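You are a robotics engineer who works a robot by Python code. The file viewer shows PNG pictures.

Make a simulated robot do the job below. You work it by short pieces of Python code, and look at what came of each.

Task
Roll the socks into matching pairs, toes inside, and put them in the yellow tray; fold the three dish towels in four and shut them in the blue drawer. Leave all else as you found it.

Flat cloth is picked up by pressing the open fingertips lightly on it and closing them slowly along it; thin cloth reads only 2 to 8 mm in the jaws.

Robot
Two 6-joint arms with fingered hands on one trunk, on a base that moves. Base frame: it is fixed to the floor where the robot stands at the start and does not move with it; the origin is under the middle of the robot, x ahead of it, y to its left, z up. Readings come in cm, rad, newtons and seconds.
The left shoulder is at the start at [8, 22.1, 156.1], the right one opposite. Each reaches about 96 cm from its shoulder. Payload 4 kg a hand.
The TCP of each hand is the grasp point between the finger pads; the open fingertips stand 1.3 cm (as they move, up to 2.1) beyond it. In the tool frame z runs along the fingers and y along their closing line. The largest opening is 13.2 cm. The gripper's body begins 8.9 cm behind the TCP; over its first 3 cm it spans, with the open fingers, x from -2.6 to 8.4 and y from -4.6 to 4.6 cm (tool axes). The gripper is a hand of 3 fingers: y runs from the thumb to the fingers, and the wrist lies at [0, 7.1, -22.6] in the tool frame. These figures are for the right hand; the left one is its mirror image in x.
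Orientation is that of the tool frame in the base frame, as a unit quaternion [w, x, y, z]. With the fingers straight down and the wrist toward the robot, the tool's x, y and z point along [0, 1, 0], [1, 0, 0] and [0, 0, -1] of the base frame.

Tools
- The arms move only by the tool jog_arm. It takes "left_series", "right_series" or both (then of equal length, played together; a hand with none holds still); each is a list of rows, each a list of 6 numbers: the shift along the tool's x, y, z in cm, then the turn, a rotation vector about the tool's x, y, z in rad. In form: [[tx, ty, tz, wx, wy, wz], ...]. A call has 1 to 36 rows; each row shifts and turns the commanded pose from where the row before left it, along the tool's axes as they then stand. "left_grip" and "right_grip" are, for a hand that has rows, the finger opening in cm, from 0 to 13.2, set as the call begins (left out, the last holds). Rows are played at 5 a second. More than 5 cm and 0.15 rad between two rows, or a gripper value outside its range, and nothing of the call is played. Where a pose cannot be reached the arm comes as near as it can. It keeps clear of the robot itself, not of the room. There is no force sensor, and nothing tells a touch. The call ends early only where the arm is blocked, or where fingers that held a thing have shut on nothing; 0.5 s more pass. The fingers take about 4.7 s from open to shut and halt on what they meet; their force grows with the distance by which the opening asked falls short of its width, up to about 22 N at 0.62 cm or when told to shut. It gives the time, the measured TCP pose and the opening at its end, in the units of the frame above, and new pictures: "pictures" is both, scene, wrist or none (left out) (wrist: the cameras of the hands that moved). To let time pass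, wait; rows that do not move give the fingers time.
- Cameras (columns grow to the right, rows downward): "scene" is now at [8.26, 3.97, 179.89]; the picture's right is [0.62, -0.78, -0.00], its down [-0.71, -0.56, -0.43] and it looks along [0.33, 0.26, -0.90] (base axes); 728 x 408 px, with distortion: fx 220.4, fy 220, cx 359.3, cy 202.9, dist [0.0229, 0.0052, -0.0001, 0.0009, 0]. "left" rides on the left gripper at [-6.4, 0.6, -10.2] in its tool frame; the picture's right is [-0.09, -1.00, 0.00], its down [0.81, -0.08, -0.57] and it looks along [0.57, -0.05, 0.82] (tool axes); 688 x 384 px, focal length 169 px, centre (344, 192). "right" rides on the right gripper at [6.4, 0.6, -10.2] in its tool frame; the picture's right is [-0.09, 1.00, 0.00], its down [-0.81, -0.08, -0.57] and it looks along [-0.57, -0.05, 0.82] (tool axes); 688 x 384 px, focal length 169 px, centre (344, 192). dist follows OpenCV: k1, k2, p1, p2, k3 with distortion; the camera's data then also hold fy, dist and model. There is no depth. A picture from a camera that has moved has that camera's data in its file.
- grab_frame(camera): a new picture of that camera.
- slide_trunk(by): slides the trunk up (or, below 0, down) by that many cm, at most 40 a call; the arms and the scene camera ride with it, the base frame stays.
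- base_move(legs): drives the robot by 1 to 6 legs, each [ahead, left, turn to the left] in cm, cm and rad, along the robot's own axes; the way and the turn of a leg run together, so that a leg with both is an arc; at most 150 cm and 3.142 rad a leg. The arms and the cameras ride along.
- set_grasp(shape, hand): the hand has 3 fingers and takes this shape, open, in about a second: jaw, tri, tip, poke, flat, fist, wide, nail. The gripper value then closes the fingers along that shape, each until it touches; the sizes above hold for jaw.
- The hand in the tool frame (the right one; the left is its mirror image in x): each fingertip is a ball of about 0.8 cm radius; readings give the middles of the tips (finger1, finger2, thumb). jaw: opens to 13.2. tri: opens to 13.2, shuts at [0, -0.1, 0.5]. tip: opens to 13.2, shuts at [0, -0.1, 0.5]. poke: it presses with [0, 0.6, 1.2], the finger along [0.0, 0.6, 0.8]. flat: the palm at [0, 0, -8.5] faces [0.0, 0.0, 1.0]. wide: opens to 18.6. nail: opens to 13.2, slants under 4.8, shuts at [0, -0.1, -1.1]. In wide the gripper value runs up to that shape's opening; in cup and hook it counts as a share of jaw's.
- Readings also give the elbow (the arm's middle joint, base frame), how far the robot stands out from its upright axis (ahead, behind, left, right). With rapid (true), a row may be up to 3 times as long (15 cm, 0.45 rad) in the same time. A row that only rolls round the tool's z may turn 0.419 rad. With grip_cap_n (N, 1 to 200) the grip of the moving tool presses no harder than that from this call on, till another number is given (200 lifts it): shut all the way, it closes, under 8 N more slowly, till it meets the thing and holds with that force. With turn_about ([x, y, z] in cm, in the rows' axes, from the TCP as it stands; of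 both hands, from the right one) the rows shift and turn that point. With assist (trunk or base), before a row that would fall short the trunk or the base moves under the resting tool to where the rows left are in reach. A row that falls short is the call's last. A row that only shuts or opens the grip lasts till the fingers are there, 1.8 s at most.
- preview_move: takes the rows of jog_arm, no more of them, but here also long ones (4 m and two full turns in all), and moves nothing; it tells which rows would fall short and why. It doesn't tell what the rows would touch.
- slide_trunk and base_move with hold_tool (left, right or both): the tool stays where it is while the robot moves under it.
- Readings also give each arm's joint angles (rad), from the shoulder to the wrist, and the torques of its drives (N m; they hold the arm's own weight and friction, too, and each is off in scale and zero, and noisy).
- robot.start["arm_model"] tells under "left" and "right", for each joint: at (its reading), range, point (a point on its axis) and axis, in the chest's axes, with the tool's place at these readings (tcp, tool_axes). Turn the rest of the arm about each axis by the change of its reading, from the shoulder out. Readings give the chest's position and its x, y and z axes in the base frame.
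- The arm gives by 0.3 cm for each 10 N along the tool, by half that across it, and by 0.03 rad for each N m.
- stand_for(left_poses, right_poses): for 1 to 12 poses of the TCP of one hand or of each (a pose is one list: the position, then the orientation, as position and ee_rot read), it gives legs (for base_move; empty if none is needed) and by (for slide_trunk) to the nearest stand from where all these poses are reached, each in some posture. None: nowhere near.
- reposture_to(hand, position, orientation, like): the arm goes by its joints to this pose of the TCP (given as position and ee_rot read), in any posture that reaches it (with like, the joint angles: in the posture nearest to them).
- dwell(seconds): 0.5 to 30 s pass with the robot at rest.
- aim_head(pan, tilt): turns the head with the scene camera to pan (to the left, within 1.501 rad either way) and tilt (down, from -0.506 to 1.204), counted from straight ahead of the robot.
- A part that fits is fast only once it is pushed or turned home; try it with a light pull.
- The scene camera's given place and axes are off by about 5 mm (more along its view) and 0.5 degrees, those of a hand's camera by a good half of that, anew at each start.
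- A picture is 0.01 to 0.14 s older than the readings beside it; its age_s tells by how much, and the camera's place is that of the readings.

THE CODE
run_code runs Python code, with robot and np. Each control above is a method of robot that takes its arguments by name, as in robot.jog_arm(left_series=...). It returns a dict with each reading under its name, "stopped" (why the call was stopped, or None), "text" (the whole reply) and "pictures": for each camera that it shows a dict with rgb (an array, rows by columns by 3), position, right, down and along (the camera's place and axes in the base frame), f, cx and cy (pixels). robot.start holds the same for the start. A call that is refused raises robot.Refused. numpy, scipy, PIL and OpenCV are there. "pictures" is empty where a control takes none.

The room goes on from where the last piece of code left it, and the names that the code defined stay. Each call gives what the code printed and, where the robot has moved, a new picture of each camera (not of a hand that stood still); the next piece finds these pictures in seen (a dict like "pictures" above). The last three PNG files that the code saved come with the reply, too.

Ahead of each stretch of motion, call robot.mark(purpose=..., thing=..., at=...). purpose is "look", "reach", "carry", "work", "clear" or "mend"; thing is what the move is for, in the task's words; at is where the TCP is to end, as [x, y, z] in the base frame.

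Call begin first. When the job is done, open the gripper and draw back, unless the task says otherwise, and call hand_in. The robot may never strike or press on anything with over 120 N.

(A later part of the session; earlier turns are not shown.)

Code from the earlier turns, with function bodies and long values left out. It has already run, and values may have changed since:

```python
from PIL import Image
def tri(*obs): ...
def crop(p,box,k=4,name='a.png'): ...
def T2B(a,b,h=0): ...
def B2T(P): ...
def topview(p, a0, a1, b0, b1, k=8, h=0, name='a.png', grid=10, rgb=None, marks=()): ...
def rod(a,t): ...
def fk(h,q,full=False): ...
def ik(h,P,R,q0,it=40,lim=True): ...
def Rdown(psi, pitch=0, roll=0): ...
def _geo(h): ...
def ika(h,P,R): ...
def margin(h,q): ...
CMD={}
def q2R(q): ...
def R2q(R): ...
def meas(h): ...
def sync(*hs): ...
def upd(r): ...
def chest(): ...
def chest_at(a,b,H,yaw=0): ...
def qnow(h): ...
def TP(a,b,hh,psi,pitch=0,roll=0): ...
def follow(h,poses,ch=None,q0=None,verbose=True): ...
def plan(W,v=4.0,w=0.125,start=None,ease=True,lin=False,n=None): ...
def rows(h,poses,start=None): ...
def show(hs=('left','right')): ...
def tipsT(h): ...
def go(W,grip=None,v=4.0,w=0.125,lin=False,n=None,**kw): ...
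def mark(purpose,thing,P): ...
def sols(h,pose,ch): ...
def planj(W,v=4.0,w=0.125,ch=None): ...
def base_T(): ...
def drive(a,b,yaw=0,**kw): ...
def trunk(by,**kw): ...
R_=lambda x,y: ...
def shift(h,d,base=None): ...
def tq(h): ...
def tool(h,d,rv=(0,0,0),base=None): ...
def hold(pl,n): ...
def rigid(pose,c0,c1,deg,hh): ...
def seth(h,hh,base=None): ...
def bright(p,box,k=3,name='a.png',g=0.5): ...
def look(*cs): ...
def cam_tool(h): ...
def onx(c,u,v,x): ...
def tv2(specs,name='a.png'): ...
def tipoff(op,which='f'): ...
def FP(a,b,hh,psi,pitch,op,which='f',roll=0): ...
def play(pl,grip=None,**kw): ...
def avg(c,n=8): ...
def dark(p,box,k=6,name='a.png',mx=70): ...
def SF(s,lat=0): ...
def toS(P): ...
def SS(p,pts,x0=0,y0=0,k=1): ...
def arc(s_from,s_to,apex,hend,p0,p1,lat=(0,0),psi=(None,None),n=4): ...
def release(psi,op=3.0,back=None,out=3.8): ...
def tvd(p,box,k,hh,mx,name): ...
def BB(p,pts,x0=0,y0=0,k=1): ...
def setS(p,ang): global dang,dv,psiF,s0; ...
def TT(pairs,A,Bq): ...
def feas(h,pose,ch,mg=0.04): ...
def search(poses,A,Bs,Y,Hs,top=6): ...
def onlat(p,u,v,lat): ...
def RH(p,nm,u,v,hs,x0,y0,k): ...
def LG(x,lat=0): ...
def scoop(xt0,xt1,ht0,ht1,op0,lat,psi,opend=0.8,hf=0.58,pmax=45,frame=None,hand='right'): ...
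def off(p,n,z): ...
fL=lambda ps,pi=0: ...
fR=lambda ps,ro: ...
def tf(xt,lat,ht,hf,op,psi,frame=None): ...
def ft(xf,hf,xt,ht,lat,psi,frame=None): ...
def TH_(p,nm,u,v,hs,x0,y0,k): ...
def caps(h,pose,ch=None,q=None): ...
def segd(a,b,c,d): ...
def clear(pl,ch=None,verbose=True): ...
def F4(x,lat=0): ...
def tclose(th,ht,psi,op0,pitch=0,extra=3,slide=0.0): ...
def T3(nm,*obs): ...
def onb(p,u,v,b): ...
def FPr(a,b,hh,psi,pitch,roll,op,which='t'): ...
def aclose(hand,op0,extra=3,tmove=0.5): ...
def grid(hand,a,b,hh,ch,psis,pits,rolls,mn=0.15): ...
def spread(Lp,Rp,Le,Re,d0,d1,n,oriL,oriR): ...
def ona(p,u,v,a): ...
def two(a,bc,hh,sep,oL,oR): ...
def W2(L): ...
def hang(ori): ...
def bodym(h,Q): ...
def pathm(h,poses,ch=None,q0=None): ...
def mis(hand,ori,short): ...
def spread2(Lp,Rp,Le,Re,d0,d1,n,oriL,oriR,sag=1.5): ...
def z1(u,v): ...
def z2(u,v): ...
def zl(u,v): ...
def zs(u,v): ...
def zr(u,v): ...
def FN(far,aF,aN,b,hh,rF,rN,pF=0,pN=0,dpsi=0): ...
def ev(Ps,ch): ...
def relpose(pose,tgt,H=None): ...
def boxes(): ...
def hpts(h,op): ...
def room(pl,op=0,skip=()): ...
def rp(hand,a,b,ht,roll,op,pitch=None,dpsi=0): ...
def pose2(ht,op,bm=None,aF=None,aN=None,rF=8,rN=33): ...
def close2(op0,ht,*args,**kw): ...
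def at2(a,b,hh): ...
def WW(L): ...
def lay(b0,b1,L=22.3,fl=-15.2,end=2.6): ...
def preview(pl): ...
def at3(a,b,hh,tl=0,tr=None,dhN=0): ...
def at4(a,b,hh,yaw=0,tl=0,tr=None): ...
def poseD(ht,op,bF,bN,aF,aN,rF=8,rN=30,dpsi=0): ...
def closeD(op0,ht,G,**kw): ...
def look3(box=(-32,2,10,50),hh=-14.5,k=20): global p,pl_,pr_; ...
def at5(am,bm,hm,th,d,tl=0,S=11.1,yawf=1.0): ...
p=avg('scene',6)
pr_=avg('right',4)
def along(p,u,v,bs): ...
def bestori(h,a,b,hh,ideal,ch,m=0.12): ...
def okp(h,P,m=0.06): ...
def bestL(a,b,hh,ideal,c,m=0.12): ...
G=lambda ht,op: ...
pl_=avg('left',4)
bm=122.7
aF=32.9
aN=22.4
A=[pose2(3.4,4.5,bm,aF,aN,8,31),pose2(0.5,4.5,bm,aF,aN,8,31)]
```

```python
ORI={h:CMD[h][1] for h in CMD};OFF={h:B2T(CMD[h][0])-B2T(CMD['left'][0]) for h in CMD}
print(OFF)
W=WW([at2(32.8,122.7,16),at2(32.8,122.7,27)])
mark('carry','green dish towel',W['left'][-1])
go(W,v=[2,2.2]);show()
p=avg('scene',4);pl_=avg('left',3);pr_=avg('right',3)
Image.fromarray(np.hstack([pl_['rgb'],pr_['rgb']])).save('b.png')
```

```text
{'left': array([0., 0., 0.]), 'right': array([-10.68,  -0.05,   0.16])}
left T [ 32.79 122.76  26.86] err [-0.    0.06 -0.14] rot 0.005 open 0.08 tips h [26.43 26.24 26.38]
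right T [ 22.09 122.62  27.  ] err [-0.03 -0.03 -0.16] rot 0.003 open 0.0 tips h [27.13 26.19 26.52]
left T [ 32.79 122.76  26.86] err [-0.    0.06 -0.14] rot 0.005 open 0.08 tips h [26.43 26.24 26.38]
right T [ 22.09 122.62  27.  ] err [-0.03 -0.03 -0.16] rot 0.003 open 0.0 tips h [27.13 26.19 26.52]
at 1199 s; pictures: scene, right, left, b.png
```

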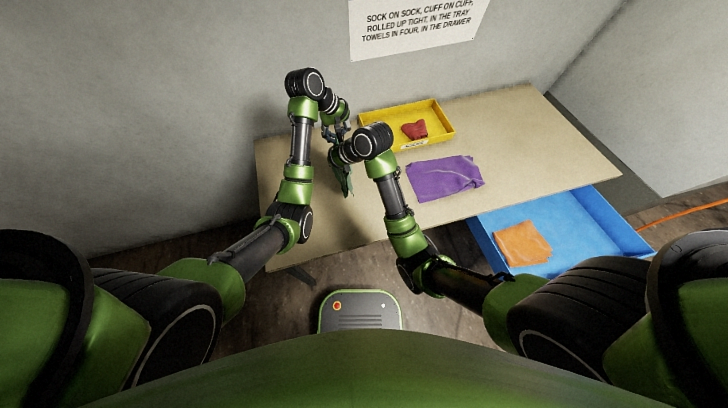

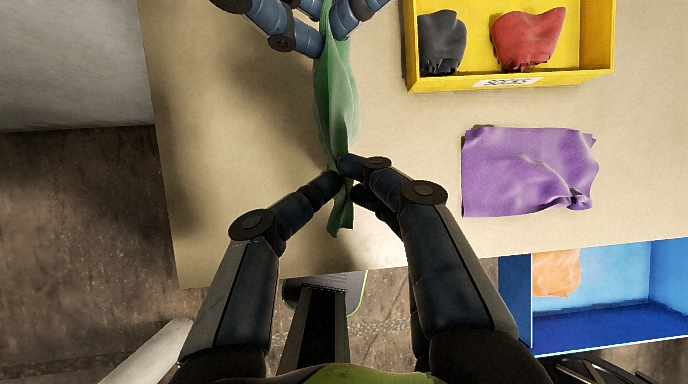

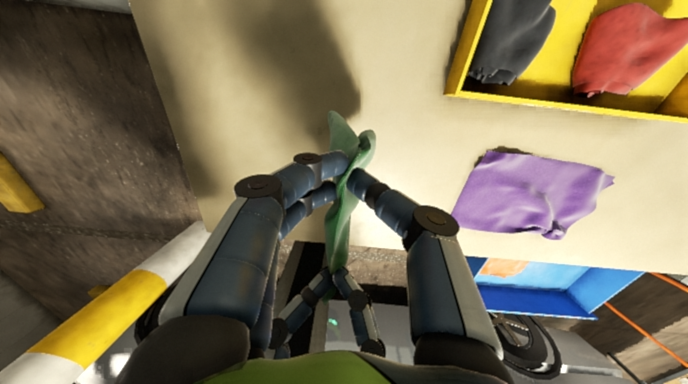

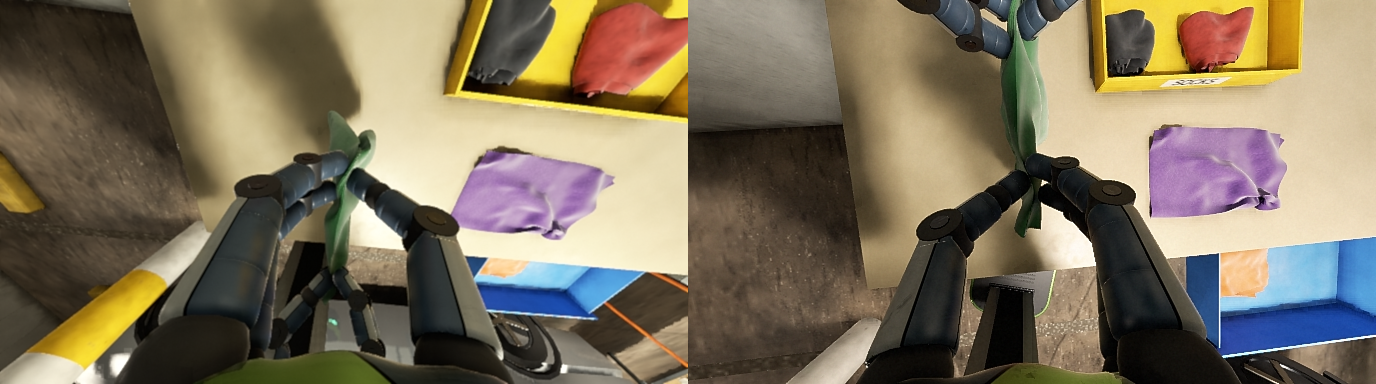

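```python
ch=chest_at(-58,50,144.1,-0.28)
for be,tl in [(18,30),(20,30),(21,35),(20,20),(22,40)]:
    L=[at3(-8.5,be+27,12,0),at3(-8.5,be+26,8,5),at3(-8.5,be+20,4.5,15),at3(-8.5,be+12,-1,tl*.8),at3(-8.5,be+6,-6,tl),at3(-8.5,be,-12.4,tl)]
    try: print(be,tl,ev(L,ch),room(WW(L),0),room(WW(L[-1:]),2.6))
    except Exception as e: print(be,tl,e)
```

```text
18 30 (-9, -9) [('left', (-2.0, 5, 'body', 'sideR')), ('right', (-0.4, 5, 'body', 'sideR'))] [('left', (-2.0, 0, 'body', 'sideR')), ('right', (-0.4, 0, 'body', 'sideR'))]
20 30 (-9, -9) [('left', (0.0, 5, 'body', 'sideR')), ('right', (0.5, 5, 'wrist', 'panel'))] [('left', (0.0, 0, 'body', 'sideR')), ('right', (0.3, 0, 'tip', 'floor'))]
21 35 (-9, -9) [('left', (-0.0, 5, 'body', 'sideR')), ('right', (-0.7, 5, 'wrist', 'panel'))] [('left', (-0.0, 0, 'body', 'sideR')), ('right', (-0.7, 0, 'wrist', 'panel'))]
20 20 (-9, -9) [('left', (1.3, 5, 'tip', 'floor')), ('right', (1.0, 5, 'tip', 'floor'))] [('left', (0.8, 0, 'tip', 'floor')), ('right', (0.6, 0, 'tip', 'floor'))]
22 40 (-9, -9) [('left', (-0.5, 5, 'body', 'sideR')), ('right', (-1.8, 5, 'wrist', 'panel'))] [('left', (-0.5, 0, 'body', 'sideR')), ('right', (-1.8, 0, 'wrist', 'panel'))]
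at 1199 s; pictures: none, as the robot has not moved
```

```python
def pathG(be,tl,a=-8.5):
    return [at3(a,be+27,12,0),at3(a,be+26,8,5),at3(a,be+20,4.5,min(12,tl)),at3(a,be+12,-1,tl*.8),at3(a,be+6,-6,tl),at3(a,be,-12.4,tl)]
L=pathG(20,22)
import time;t0=time.time()
for (a,b,yw,H) in [(-58,50,-0.28,144),(-58,50,-0.28,138),(-58,55,-0.28,140),(-58,45,-0.28,140),(-62,55,-0.28,140),(-56,58,-0.4,140),(-62,50,-0.28,136)]:
    ch=chest_at(a,b,H,yw)
    print((a,b,yw,H),[[round(feas(h,P[h],ch),2) for P in L] for h in ('left','right')],round(time.time()-t0))
```

```text
(-58, 50, -0.28, 144) [[0.45, 0.53, 0.63, np.float64(0.68), np.float64(0.03), -9], [0.46, 0.54, 0.61, np.float64(0.38), np.float64(0.28), 0.52]] 0
(-58, 50, -0.28, 138) [[0.3, 0.37, 0.46, 0.64, np.float64(0.45), -9], [0.32, 0.39, 0.44, np.float64(0.38), np.float64(0.24), np.float64(0.34)]] 0
(-58, 55, -0.28, 140) [[0.41, 0.48, 0.56, np.float64(0.61), -9, -9], [0.31, 0.4, 0.49, np.float64(0.26), np.float64(0.27), 0.36]] 0
(-58, 45, -0.28, 140) [[0.28, 0.37, 0.47, 0.65, np.float64(0.6), -9], [np.float64(0.26), np.float64(0.49), 0.52, np.float64(0.54), np.float64(0.32), np.float64(0.3)]] 0
(-62, 55, -0.28, 140) [[0.41, 0.48, 0.58, np.float64(0.56), -9, -9], [np.float64(0.35), np.float64(0.46), np.float64(0.44), np.float64(0.31), np.float64(0.37), 0.43]] 0
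(-56, 58, -0.4, 140) [[0.44, 0.5, 0.57, np.float64(0.52), np.float64(0.01), -9], [0.31, 0.4, 0.51, np.float64(0.3), 0.33, 0.34]] 0
(-62, 50, -0.28, 136) [[0.25, 0.32, 0.42, 0.62, np.float64(0.36), -9], [0.38, np.float64(0.32), np.float64(0.47), np.float64(0.37), np.float64(0.31), 0.45]] 0
at 1199 s; pictures: none, as the robot has not moved
```

```python
res=[]
for tl in (22,15):
  L=pathG(20,tl);res=[]
  for a in (-52,-56,-60):
    for b in (34,38,42,46,50):
        for yw in (-0.15,-0.28,-0.42):
            for H in (132,138,144):
                ch=chest_at(a,b,H,yw)
                m=feas('left',L[-1]['left'],ch)
                if m<0.1: continue
                m=min(m,*[feas(h,P[h],ch) for P in L for h in P])
                if m>0.1: res.append((round(float(m),2),a,b,yw,H))
  res.sort(reverse=True)
  print(tl,len(res))
  for r_ in res[:14]: print(r_,ev(L,chest_at(r_[1],r_[2],r_[4],r_[3])))
  print([r_ for r_ in res if r_[4]==144][:8])
```

```text
22 27
(0.23, -52, 38, -0.28, 144) (np.float64(0.22561911025921227), np.float64(-2.4))
(0.23, -52, 34, -0.15, 144) (np.float64(0.23297180809655166), np.float64(-4.0))
(0.23, -56, 46, -0.42, 138) (0.23273235323653152, np.float64(0.9))
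(0.21, -56, 34, -0.28, 144) (0.20590802236528938, np.float64(-5.0))
(0.19, -56, 42, -0.28, 138) (0.1942000543320903, np.float64(-0.2))
(0.18, -52, 46, -0.42, 138) (0.17658980569800997, np.float64(1.6))
(0.17, -56, 42, -0.42, 138) (0.1695931232904635, np.float64(-1.0))
(0.17, -60, 34, -0.42, 144) (0.16769297305905417, np.float64(-6.1))
(0.16, -60, 42, -0.42, 138) (0.15991437806654263, np.float64(-1.3))
(0.15, -52, 42, -0.42, 144) (np.float64(0.1528111466268637), np.float64(-0.9))
(0.15, -52, 42, -0.42, 138) (0.1481495914411406, np.float64(-0.5))
(0.15, -56, 38, -0.15, 138) (0.15412648957861452, np.float64(-1.5))
(0.15, -56, 38, -0.42, 144) (np.float64(0.15294965236066177), np.float64(-3.8))
(0.14, -52, 42, -0.28, 138) (np.float64(0.14207529513540962), np.float64(0.3))
[(0.23, -52, 38, -0.28, 144), (0.23, -52, 34, -0.15, 144), (0.21, -56, 34, -0.28, 144), (0.17, -60, 34, -0.42, 144), (0.15, -52, 42, -0.42, 144), (0.15, -56, 38, -0.42, 144), (0.14, -52, 34, -0.28, 144), (0.14, -60, 38, -0.42, 144)]
15 41
(0.28, -56, 38, -0.28, 144) (0.27962594997373613, np.float64(-2.7))
(0.24, -60, 38, -0.42, 144) (0.23989929934028997, np.float64(-3.9))
(0.23, -52, 42, -0.28, 144) (np.float64(0.2251079150037844), np.float64(-0.1))
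(0.23, -52, 38, -0.28, 144) (np.float64(0.22561911025921227), np.float64(-2.4))
(0.23, -52, 34, -0.15, 144) (np.float64(0.23297180809655166), np.float64(-4.0))
(0.23, -56, 46, -0.42, 138) (0.23273235323653152, np.float64(0.9))
(0.23, -56, 34, -0.15, 144) (0.2332074598776297, np.float64(-4.1))
(0.22, -52, 50, -0.42, 138) (0.2191501456264544, np.float64(2.6))
(0.22, -56, 46, -0.28, 138) (np.float64(0.2231325282826301), np.float64(1.4))
(0.22, -56, 42, -0.42, 144) (np.float64(0.2223667199275102), np.float64(-1.4))
(0.22, -60, 46, -0.42, 138) (0.2195485675237474, np.float64(0.4))
(0.21, -56, 34, -0.28, 144) (0.20590802236528938, np.float64(-5.0))
(0.21, -60, 34, -0.28, 144) (0.207292126044057, np.float64(-4.9))
(0.2, -52, 46, -0.42, 144) (np.float64(0.1970843267929036), np.float64(1.5))
[(0.28, -56, 38, -0.28, 144), (0.24, -60, 38, -0.42, 144), (0.23, -52, 42, -0.28, 144), (0.23, -52, 38, -0.28, 144), (0.23, -52, 34, -0.15, 144), (0.23, -56, 34, -0.15, 144), (0.22, -56, 42, -0.42, 144), (0.21, -56, 34, -0.28, 144)]
at 1199 s; pictures: none, as the robot has not moved
```

```python
for be,tl in ((21,22),(22,25)):
  L=pathG(be,tl);res=[]
  for a in (-47,-50,-53,-56):
    for b in (46,49,52,55):
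        for yw in (-0.35,-0.45,-0.55):
            for H in (144.1,138):
                ch=chest_at(a,b,H,yw)
                m=feas('left',L[-1]['left'],ch)
                if m<0.1: continue
                m,c=ev(L,ch)
                if m>0.1 and c>0.8: res.append((round(float(m),2),float(c),a,b,yw,H))
  res.sort(reverse=True)
  print(be,tl,len(res),room(WW(L),0),room(WW(L[-1:]),2.6))
  print(res[:8]);print([r_ for r_ in res if r_[5]>140][:8])
```

```text
21 22 21 [('left', (1.3, 5, 'tip', 'floor')), ('right', (0.9, 5, 'tip', 'floor'))] [('left', (0.8, 0, 'tip', 'floor')), ('right', (0.6, 0, 'tip', 'floor'))]
[(0.23, 1.2, -53, 46, -0.35, 138), (0.22, 1.2, -56, 49, -0.55, 138), (0.2, 2.2, -53, 49, -0.45, 138), (0.19, 2.0, -47, 46, -0.45, 144.1), (0.18, 2.6, -53, 52, -0.55, 138), (0.18, 1.7, -56, 49, -0.45, 138), (0.17, 2.6, -47, 49, -0.55, 144.1), (0.17, 2.6, -50, 52, -0.45, 138)]
[(0.19, 2.0, -47, 46, -0.45, 144.1), (0.17, 2.6, -47, 49, -0.55, 144.1), (0.17, 1.2, -50, 46, -0.45, 144.1), (0.12, 2.4, -50, 49, -0.55, 144.1)]
22 25 12 [('left', (1.3, 5, 'tip', 'floor')), ('right', (0.9, 5, 'tip', 'floor'))] [('left', (0.7, 0, 'tip', 'floor')), ('right', (0.5, 0, 'tip', 'floor'))]
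[(0.19, 1.8, -53, 49, -0.45, 138), (0.18, 1.3, -47, 46, -0.45, 144.1), (0.17, 2.6, -53, 52, -0.55, 138), (0.16, 2.6, -47, 49, -0.55, 144.1), (0.16, 2.6, -50, 52, -0.45, 138), (0.15, 1.2, -56, 49, -0.45, 138), (0.14, 1.3, -50, 46, -0.35, 138), (0.14, 1.2, -53, 49, -0.55, 138)]
[(0.18, 1.3, -47, 46, -0.45, 144.1), (0.16, 2.6, -47, 49, -0.55, 144.1)]
at 1199 s; pictures: none, as the robot has not moved
```

```python
be,tl=21,22
ch=chest_at(-53,49,144.1,-0.45)
print(ev([at3(-8.5,46,24.5,0),at3(-2,40,26,0)],ch))
mark('carry','green dish towel',at3(-8.5,be,-12.4,tl)['left'])
drive(-53,49,-0.45);show()
W=WW([at3(-3,40,26.5,0),at3(-8.5,47.5,24,0)])
pl=plan(W,v=2.4,w=0.08)
for h in pl: print(h,pathm(h,pl[h]))
print(clear(pl))
```

```text
(0.10929824446871494, np.float64(2.5))
base [-53.67  49.42  -0.45]
left T [ 9.81 28.21 26.88] err [0. 0. 0.] rot 0.000 open 0.08 tips h [26.44 26.27 26.4 ]
right T [-0.75 29.97 27.03] err [0. 0. 0.] rot 0.000 open 0.0 tips h [27.16 26.1  26.55]
left (0.1, 3.2, 0.1)
right (0.2, 2.7, 0.07)
clearance (np.float64(2.0), 12, 'fore', 'body')
(np.float64(2.0), 12, 'fore', 'body')
at 1204 s; pictures: scene, right, left
```

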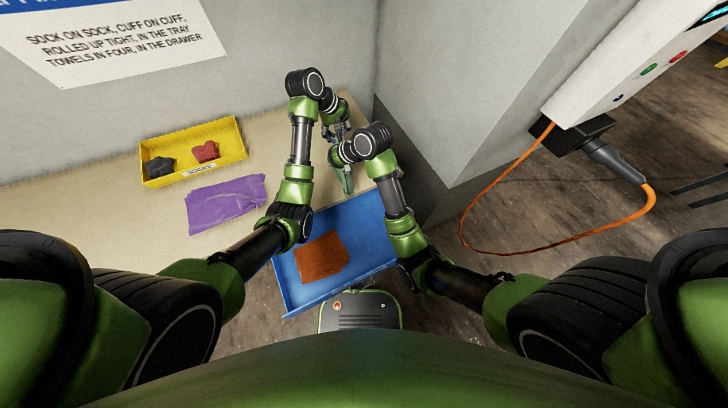

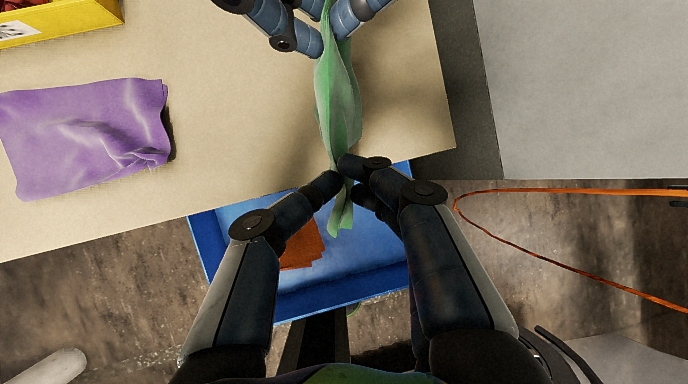

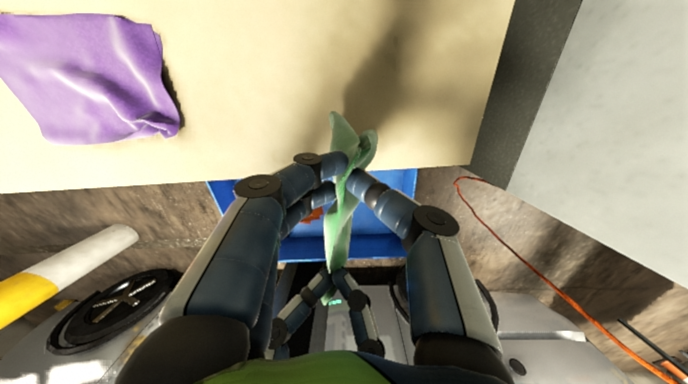

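```python
W=WW([at3(-3.5,39,26,0),at3(-8.5,47.5,20.5,0)])
pl=plan(W,v=2.4,w=0.08)
for h in pl: print(h,pathm(h,pl[h]))
play(pl)
trunk(-6);show()
L=[at3(-8.5,48,10.2,0),at3(-8.5,45,7,6),at3(-8.5,38,2.6,13),at3(-8.5,31.5,-3,19),at3(-8.5,25,-8.8,22),at3(-8.5,21,-12.3,22)]
pl=plan(WW(L),v=[2,1.6,1.8,1.8,1.8,1.4],w=0.08)
for h in pl: print(h,pathm(h,pl[h]))
print(clear(pl),room(pl,0))
print(preview(pl))
```

```text
left (0.14, 3.1, 0.11)
right (0.19, 2.6, 0.07)
left T [-8.52 47.36 20.46] err [-0.04 -0.14 -0.04] rot 0.006 open 0.08 tips h [20.04 19.84 19.98]
right T [-19.17  47.26  20.61] err [-0.02 -0.19 -0.05] rot 0.004 open 0.0 tips h [20.74 19.69 20.13]
chest [4.44, 43.45, 138.14]
left T [-8.52 47.38 14.51] err [0. 0. 0.] rot 0.000 open 0.08 tips h [14.09 13.89 14.03]
right T [-19.17  47.27  14.68] err [0. 0. 0.] rot 0.000 open 0.0 tips h [14.8  13.75 14.2 ]
left (0.18, 3.0, 0.11)
right (0.3, 3.0, 0.09)
clearance (np.float64(2.2), 1, 'fore', 'wrist')
(np.float64(2.2), 1, 'fore', 'wrist') [('left', (1.4, 23, 'tip', 'floor')), ('right', (1.0, 23, 'tip', 'floor'))]
True
at 1211 s; pictures: scene, right, left
```

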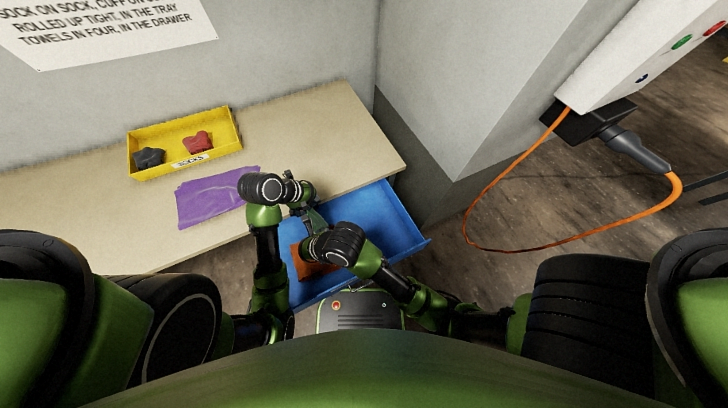

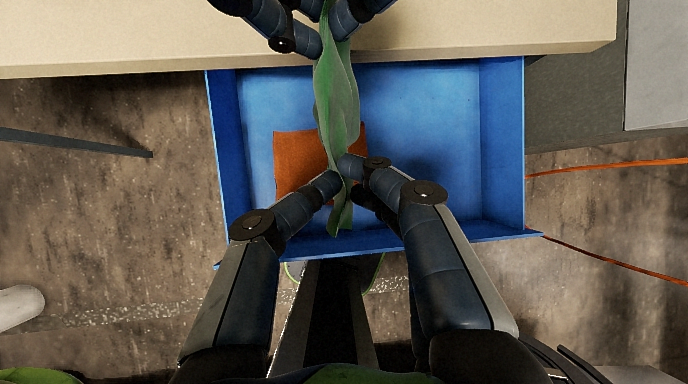

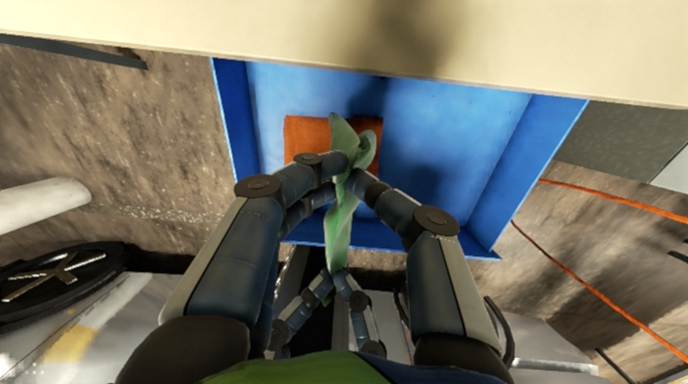

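```python
play(pl);show()
look3((-32,2,10,56),-14,16)
Image.fromarray(np.hstack([pl_['rgb'],pr_['rgb']])).save('b.png')
```

```text
left T [ -8.58  20.86 -12.21] err [-0.1  -0.13  0.09] rot 0.004 open 0.08 tips h [-12.42 -12.41 -12.96]
right T [-19.17  20.9  -12.15] err [-0.   -0.06 -0.01] rot 0.004 open 0.0 tips h [-12.24 -13.42 -12.3 ]
left T [ -8.58  20.86 -12.21] err [-0.1  -0.13  0.09] rot 0.004 open 0.08 tips h [-12.42 -12.41 -12.96]
right T [-19.17  20.9  -12.15] err [-0.   -0.06 -0.01] rot 0.004 open 0.0 tips h [-12.24 -13.42 -12.3 ]
at 1217 s; pictures: scene, right, left, a.png, c.png, b.png
```

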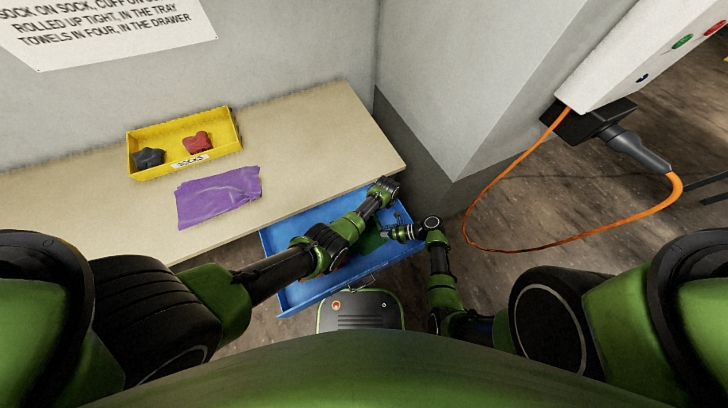

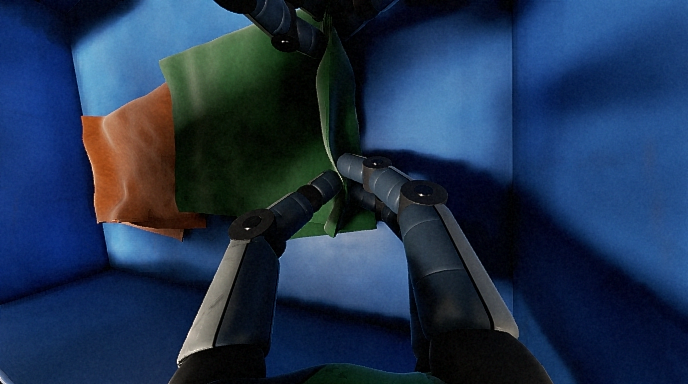

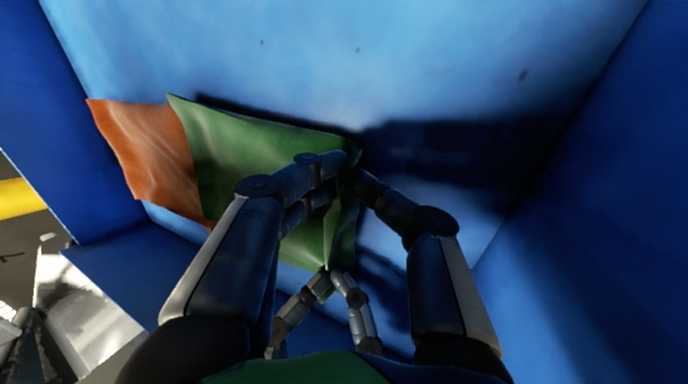

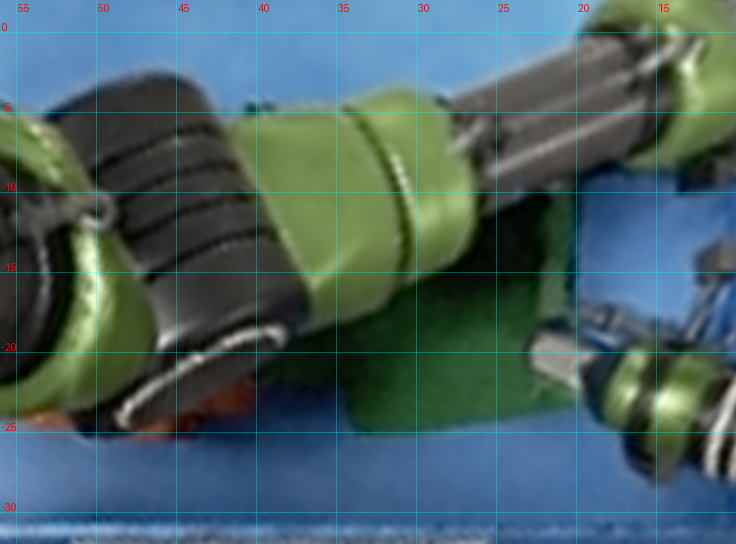

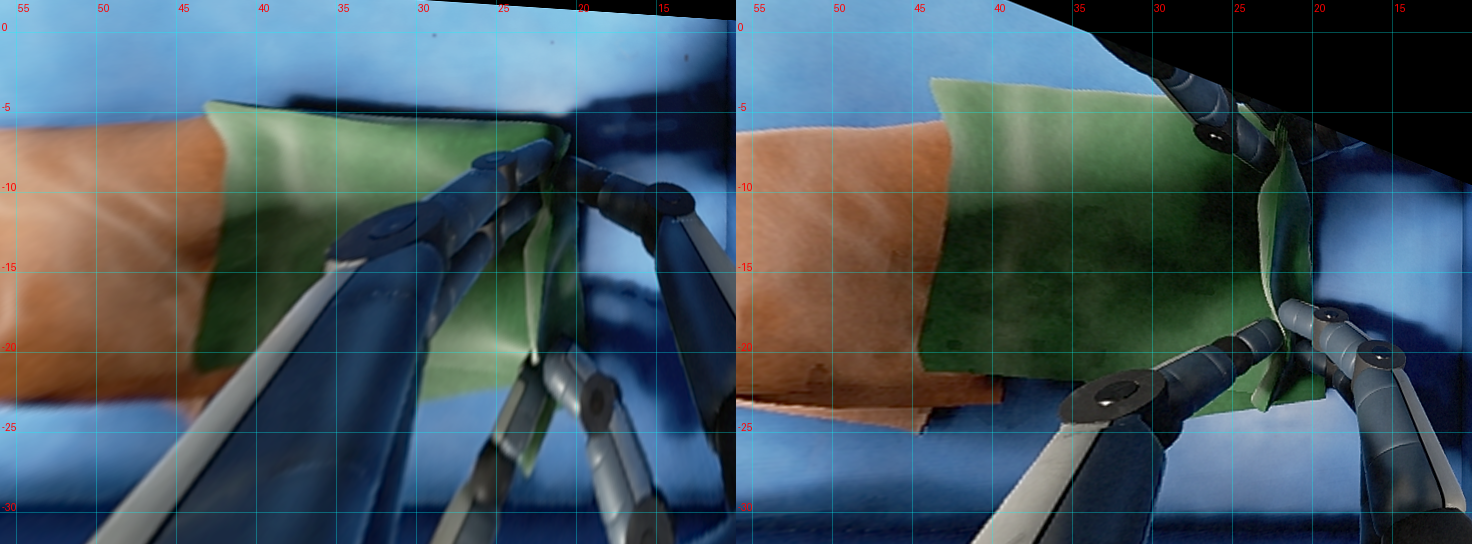

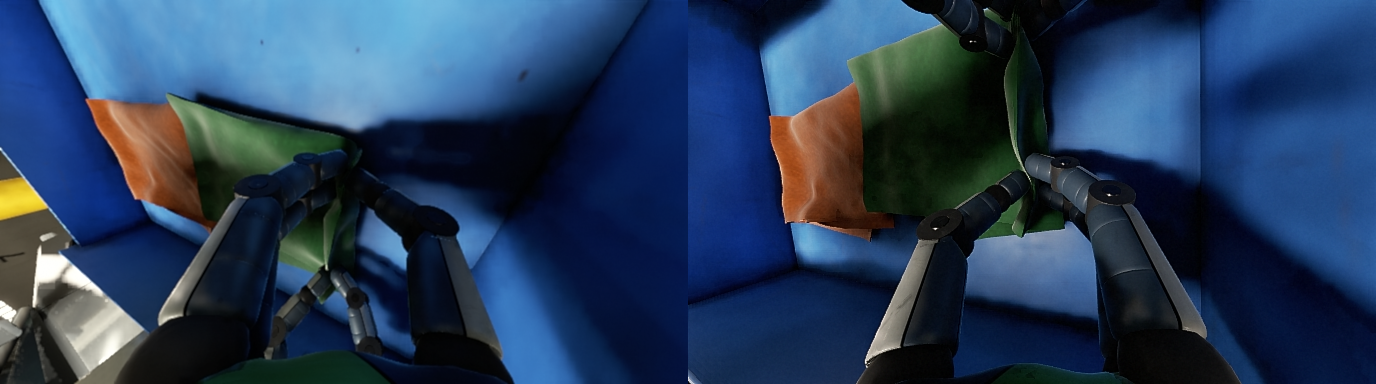

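```python
p=avg('scene',16);pr_=avg('right',10);pl_=avg('left',10)
bright(p,(320,215,420,285),12,'a.png',0.5)
bright(pr_,(130,120,400,270),5,'b.png',0.45)
bright(pl_,(130,60,400,310),4,'c.png',0.45)
```

```text
at 1217 s; pictures: a.png, b.png, c.png
```

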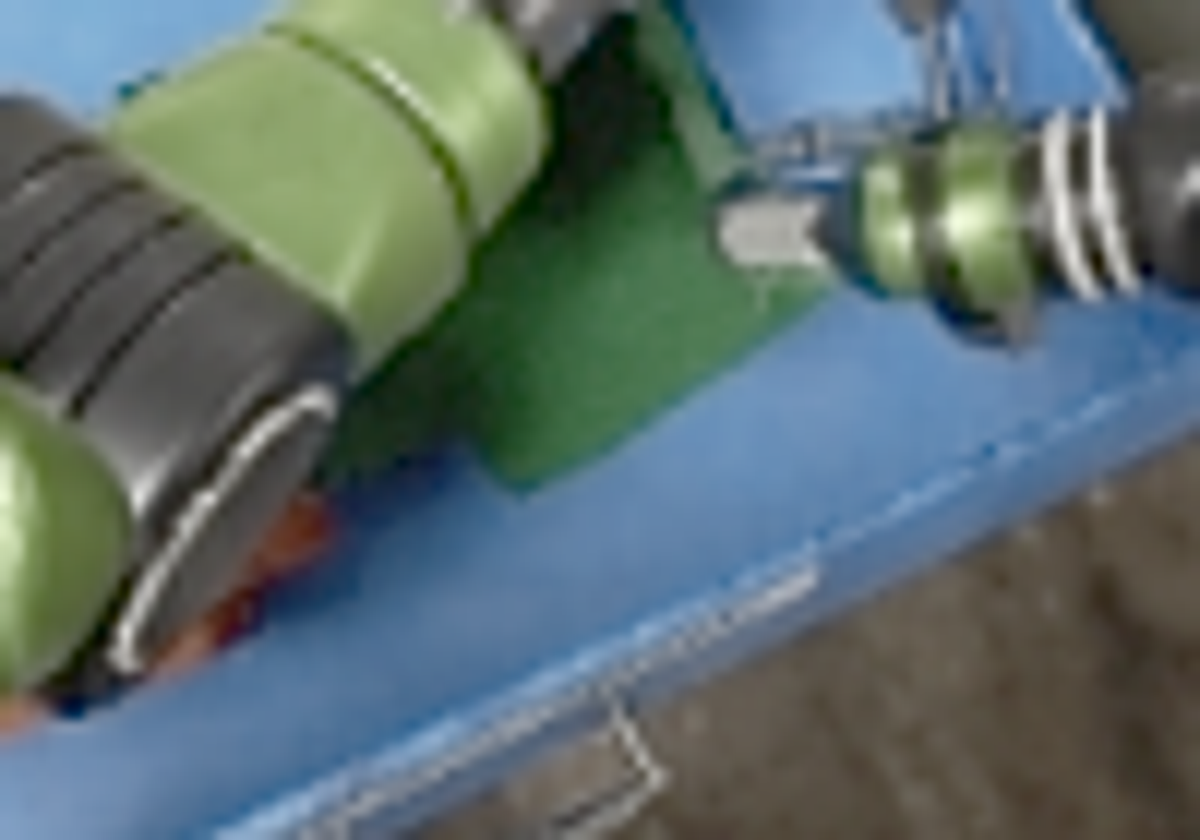

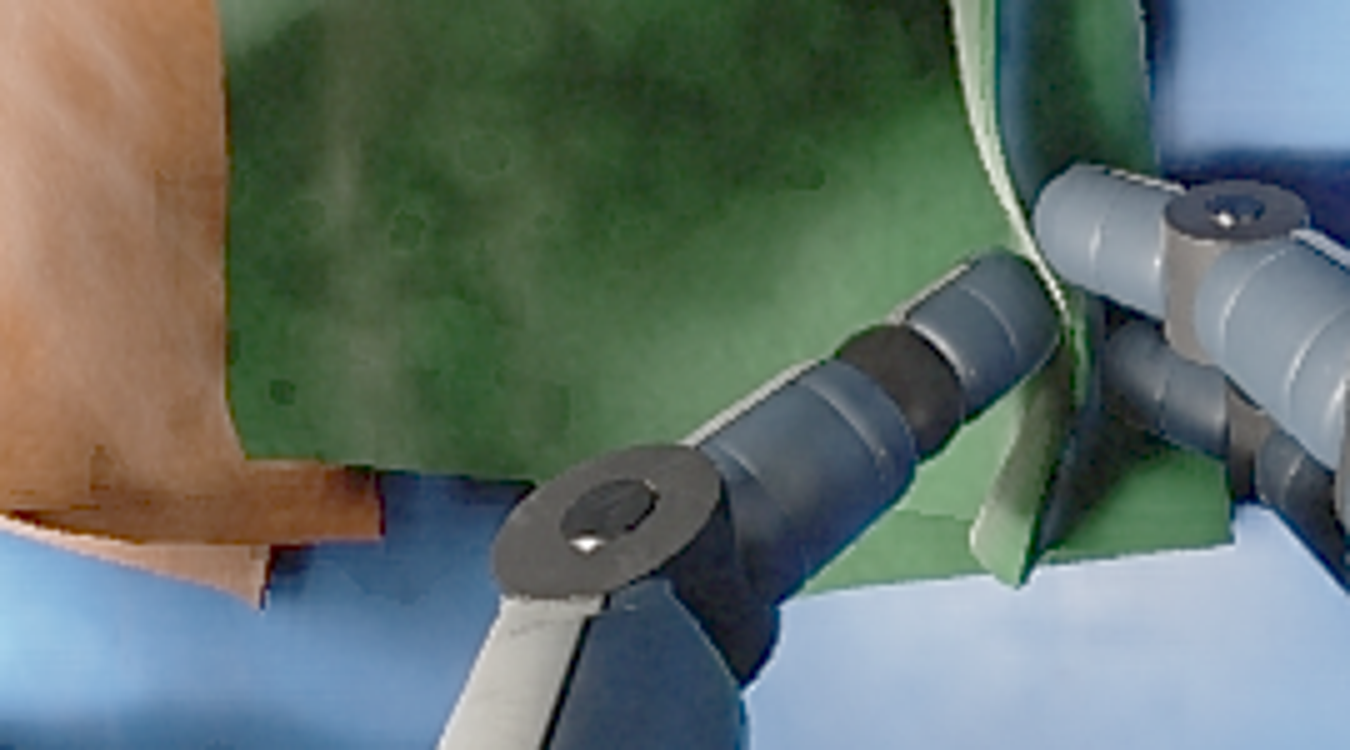

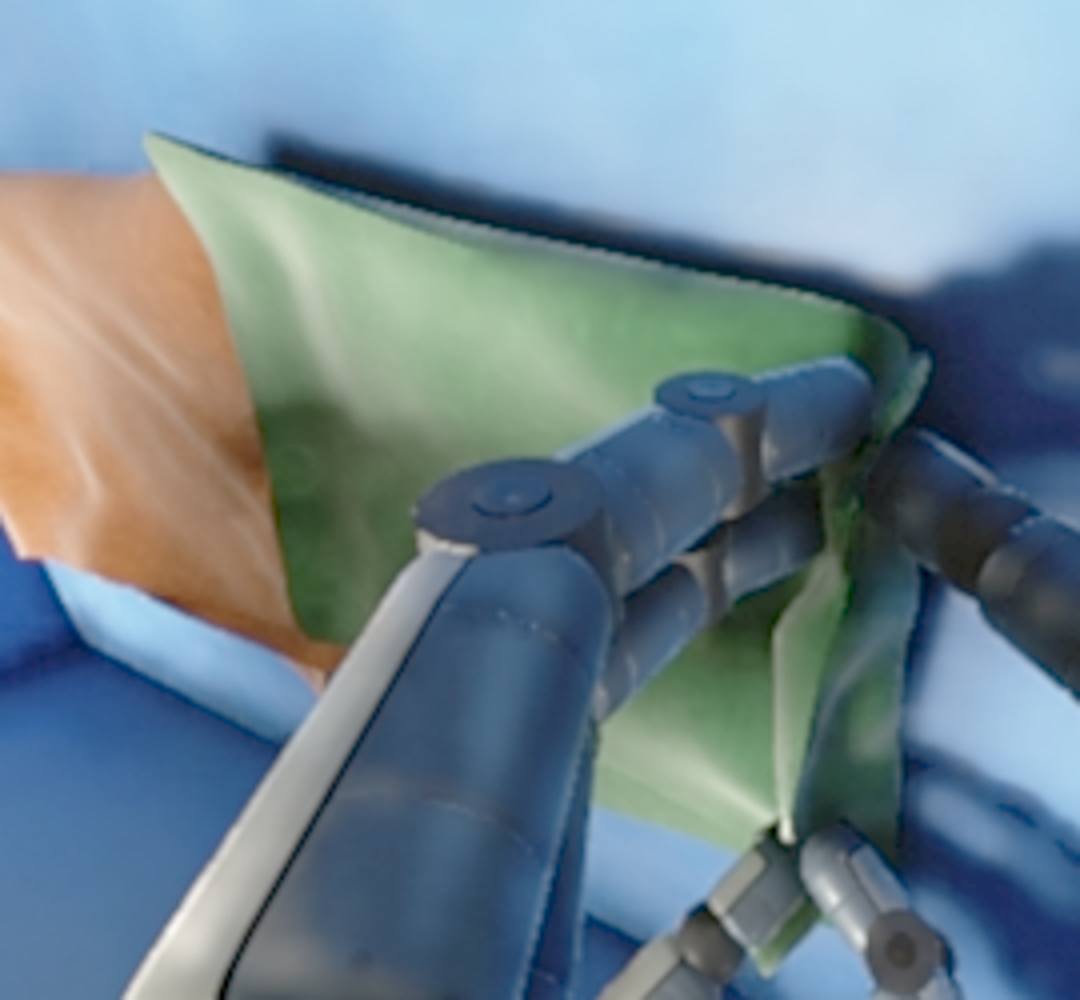

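```python
for b_,t_ in ((18,22),(18,18),(17.5,15),(17,12),(16.5,10)):
    Lx=[at3(-8.5,b_,-12.5,t_)]
    q=plan(WW(Lx),v=0.7,w=0.05)
    print(b_,t_,[pathm(h,q[h]) for h in q],room(q,0),room(WW(Lx),2.6),preview(q))
```

```text
18 22 [(0.43, 19.4, 0.07), (0.39, 3.1, 0.02)] [('left', (-0.6, 5, 'body', 'sideR')), ('right', (0.7, 5, 'body', 'sideR'))] [('left', (-0.6, 0, 'body', 'sideR')), ('right', (0.5, 0, 'tip', 'floor'))] True
18 18 [(0.45, 19.2, 0.02), (0.44, 3.1, 0.01)] [('left', (0.1, 5, 'body', 'sideR')), ('right', (0.9, 5, 'tip', 'floor'))] [('left', (0.1, 0, 'body', 'sideR')), ('right', (0.6, 0, 'tip', 'floor'))] True
17.5 15 [(0.45, 19.1, 0.02), (0.45, 3.1, 0.02)] [('left', (0.2, 6, 'body', 'sideR')), ('right', (0.9, 4, 'tip', 'floor'))] [('left', (0.0, 0, 'th', 'sideR')), ('right', (0.7, 0, 'tip', 'floor'))] True
17 12 [(0.45, 19.0, 0.03), (0.46, 3.0, 0.02)] [('left', (0.1, 6, 'th', 'sideR')), ('right', (0.9, 5, 'tip', 'floor'))] [('left', (-0.1, 0, 'th', 'sideR')), ('right', (0.5, 0, 'kn', 'sideR'))] True
16.5 10 [(0.45, 18.8, 0.03), (0.46, 3.0, 0.02)] [('left', (-0.1, 7, 'th', 'sideR')), ('right', (0.9, 7, 'kn', 'sideR'))] [('left', (-0.4, 0, 'th', 'sideR')), ('right', (0.1, 0, 'kn', 'sideR'))] True
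at 1217 s; pictures: scene
```

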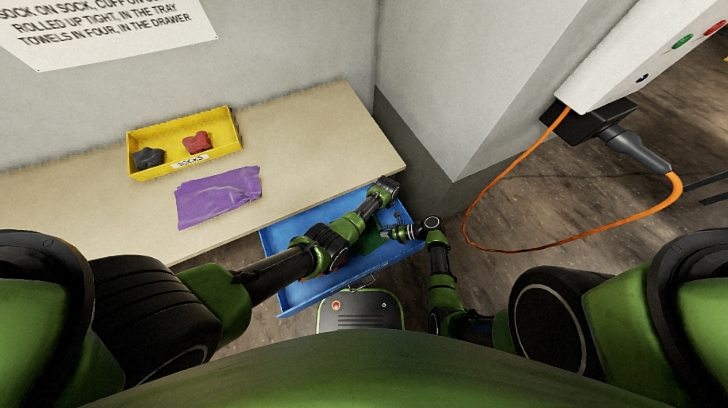

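```python
Lx=[at3(-8.5,18.3,-12.4,15)]
q=plan(WW(Lx),v=0.6,w=0.05)
print(room(q,0),room(WW(Lx),2.6))
mark('work','green dish towel',Lx[0]['left'])
play(q);show()
p=avg('scene',10);pr_=avg('right',6);pl_=avg('left',6)
tv2([(p,(-32,2,10,50),20,-15,0.6)],'a.png')
tv2([(pl_,(-32,2,10,50),18,-13,0.55),(pr_,(-32,2,10,50),18,-13,0.55)],'c.png')
```

```text
[('left', (1.0, 5, 'body', 'sideR')), ('right', (1.0, 0, 'tip', 'floor'))] [('left', (0.8, 0, 'th', 'sideR')), ('right', (0.8, 0, 'tip', 'floor'))]
left T [ -8.56  18.23 -12.35] err [-0.07 -0.06  0.05] rot 0.004 open 0.08 tips h [-12.63 -12.69 -13.02]
right T [-19.1   18.33 -12.23] err [0.08 0.06 0.01] rot 0.003 open 0.0 tips h [-12.25 -13.39 -12.49]
left T [ -8.56  18.23 -12.35] err [-0.07 -0.06  0.05] rot 0.004 open 0.08 tips h [-12.63 -12.69 -13.02]
right T [-19.1   18.33 -12.23] err [0.08 0.06 0.01] rot 0.003 open 0.0 tips h [-12.25 -13.39 -12.49]
at 1220 s; pictures: scene, right, left, a.png, c.png
```

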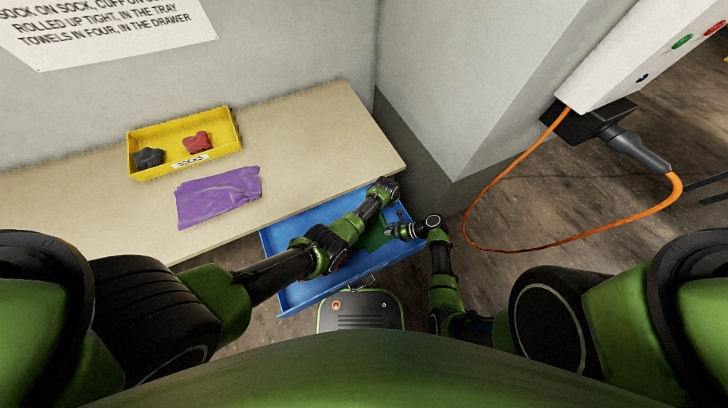

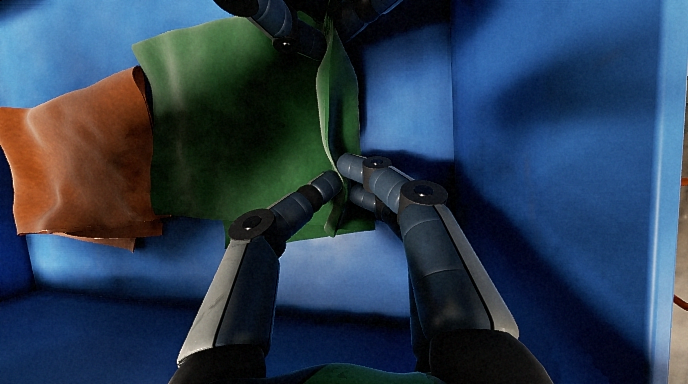

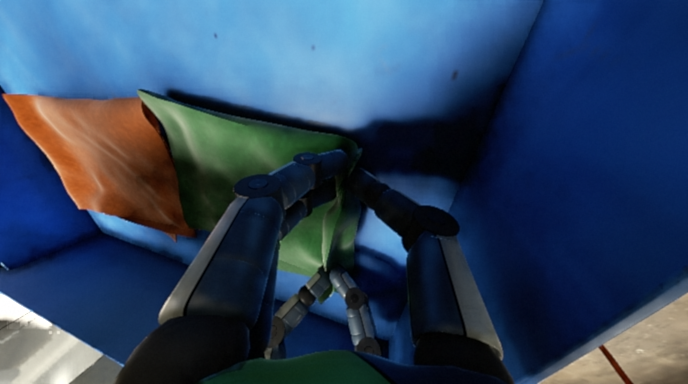

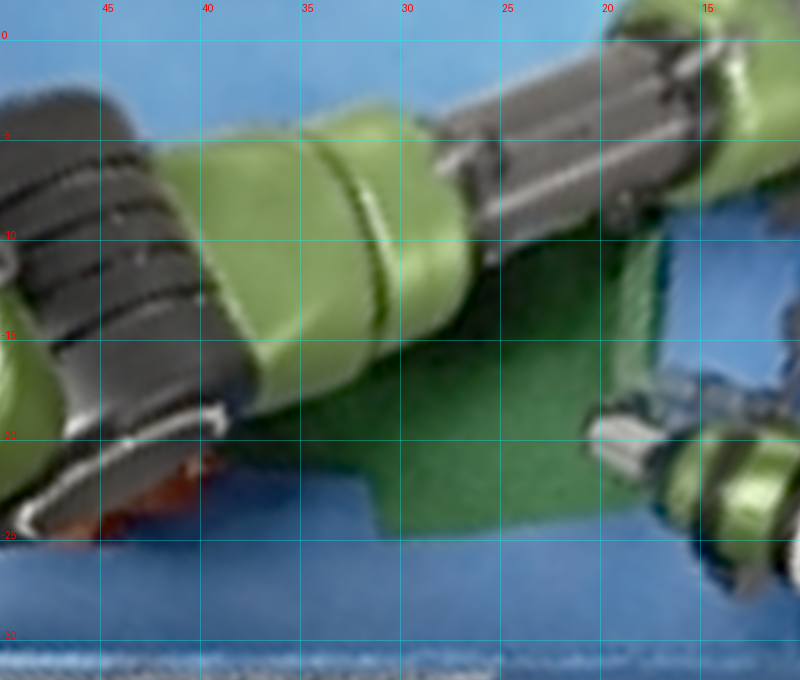

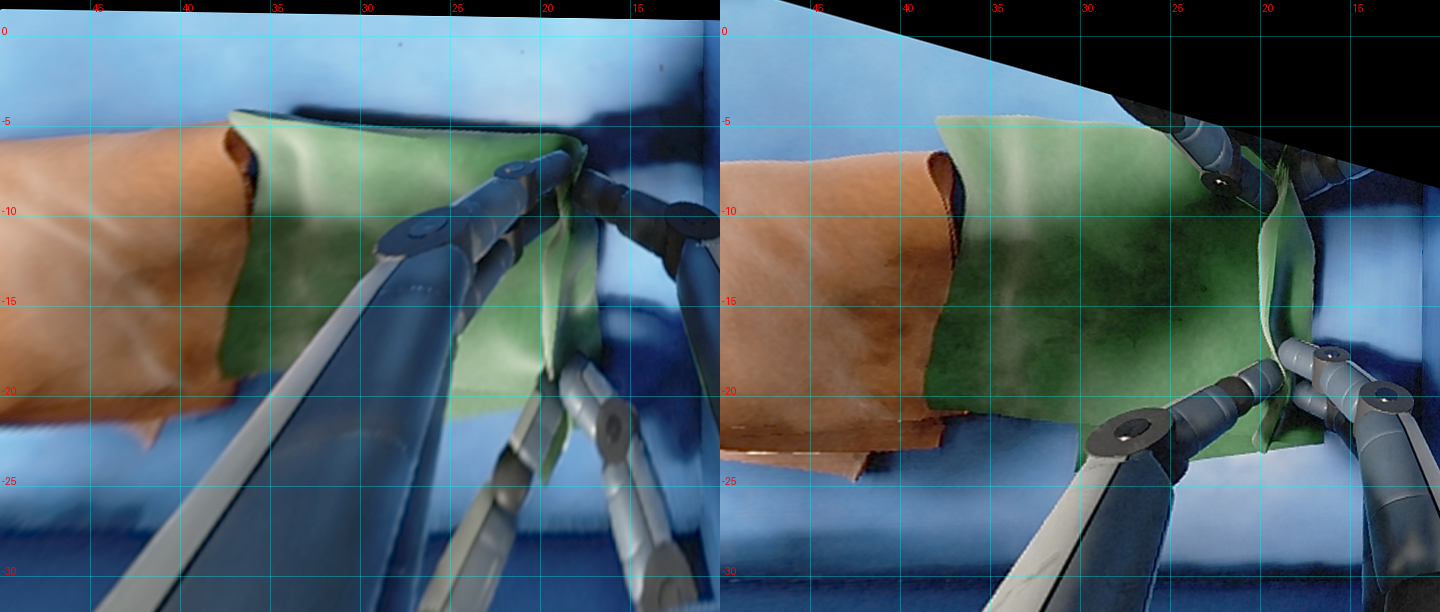

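```python
def pathR(tl,be=40,b0=15):
    return [at3(-8.5,22,-7,8),at3(-8.5,23,2,0),at3(-8.5,19,9.5,0),at3(-8.5,b0,8.6,0),at3(-8.5,b0+3,5.3,-tl*0.3),at3(-8.5,b0+9,1.5,-tl*.6),at3(-8.5,b0+15.5,-4.5,-tl*.85),at3(-8.5,be-4,-10.3,-tl),at3(-8.5,be,-12.3,-tl)]
for tl in (15,25,32,40):
    q=plan(WW(pathR(tl)),v=1.9,w=0.08)
    print(tl,[pathm(h,q[h]) for h in q],clear(q,verbose=False),room(q,0),preview(q))
```

```text
15 [(0.42, 2.8, 0.17), (0.17, 2.9, 0.09)] (np.float64(2.6), 33, 'body', 'cam') [('left', (1.3, 33, 'tip', 'floor')), ('right', (1.6, 33, 'tip', 'floor'))] True
25 [(0.42, 2.8, 0.17), (0.17, 2.9, 0.1)] (np.float64(2.6), 33, 'body', 'cam') [('left', (1.2, 33, 'tip', 'floor')), ('right', (1.3, 33, 'body', 'panel'))] True
32 [(0.42, 2.4, 0.17), (0.17, 2.9, 0.1)] (np.float64(2.6), 33, 'body', 'cam') [('left', (1.1, 33, 'tip', 'floor')), ('right', (0.5, 33, 'body', 'panel'))] True
40 [(0.42, 2.3, 0.17), (0.17, 2.2, 0.11)] (np.float64(2.6), 33, 'body', 'cam') [('left', (0.9, 33, 'kn', 'floor')), ('right', (-0.8, 33, 'wrist', 'panel'))] True
at 1220 s; pictures: scene
```

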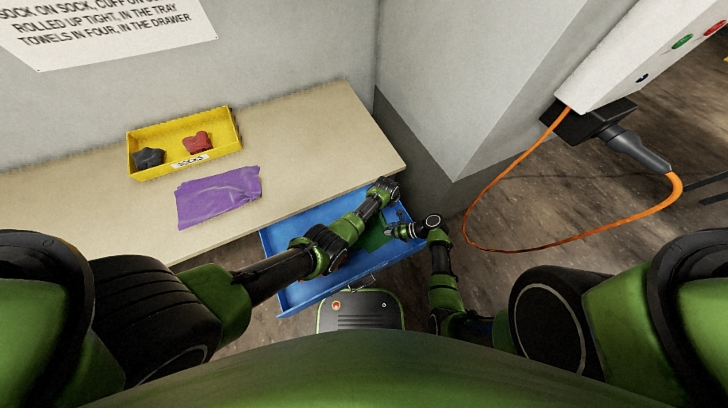

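```python
Lx=[at3(-8.5,21,-7,8),at3(-8.5,22,2,0),at3(-8.5,20,9.8,0),at3(-8.5,14.5,10,0)]
mark('mend','green dish towel',at3(-8.5,37,-12.3,-28)['left'])
q=plan(WW(Lx),v=[1.8,2.2,2.2,1.5],w=0.08)
play(q);show()
pr_=avg('right',4);pl_=avg('left',4)
Image.fromarray((255*(np.hstack([pl_['rgb'],pr_['rgb']])/255.)**0.6).astype(np.uint8)).save('b.png')
```

```text
left T [-8.46 14.56 10.02] err [0.05 0.05 0.02] rot 0.005 open 0.08 tips h [9.58 9.4  9.58]
right T [-19.14  14.52  10.13] err [ 0.04  0.06 -0.03] rot 0.005 open 0.0 tips h [10.26  9.16  9.65]
left T [-8.46 14.56 10.02] err [0.05 0.05 0.02] rot 0.005 open 0.08 tips h [9.58 9.4  9.58]
right T [-19.14  14.52  10.13] err [ 0.04  0.06 -0.03] rot 0.005 open 0.0 tips h [10.26  9.16  9.65]
at 1224 s; pictures: scene, right, left, b.png
```

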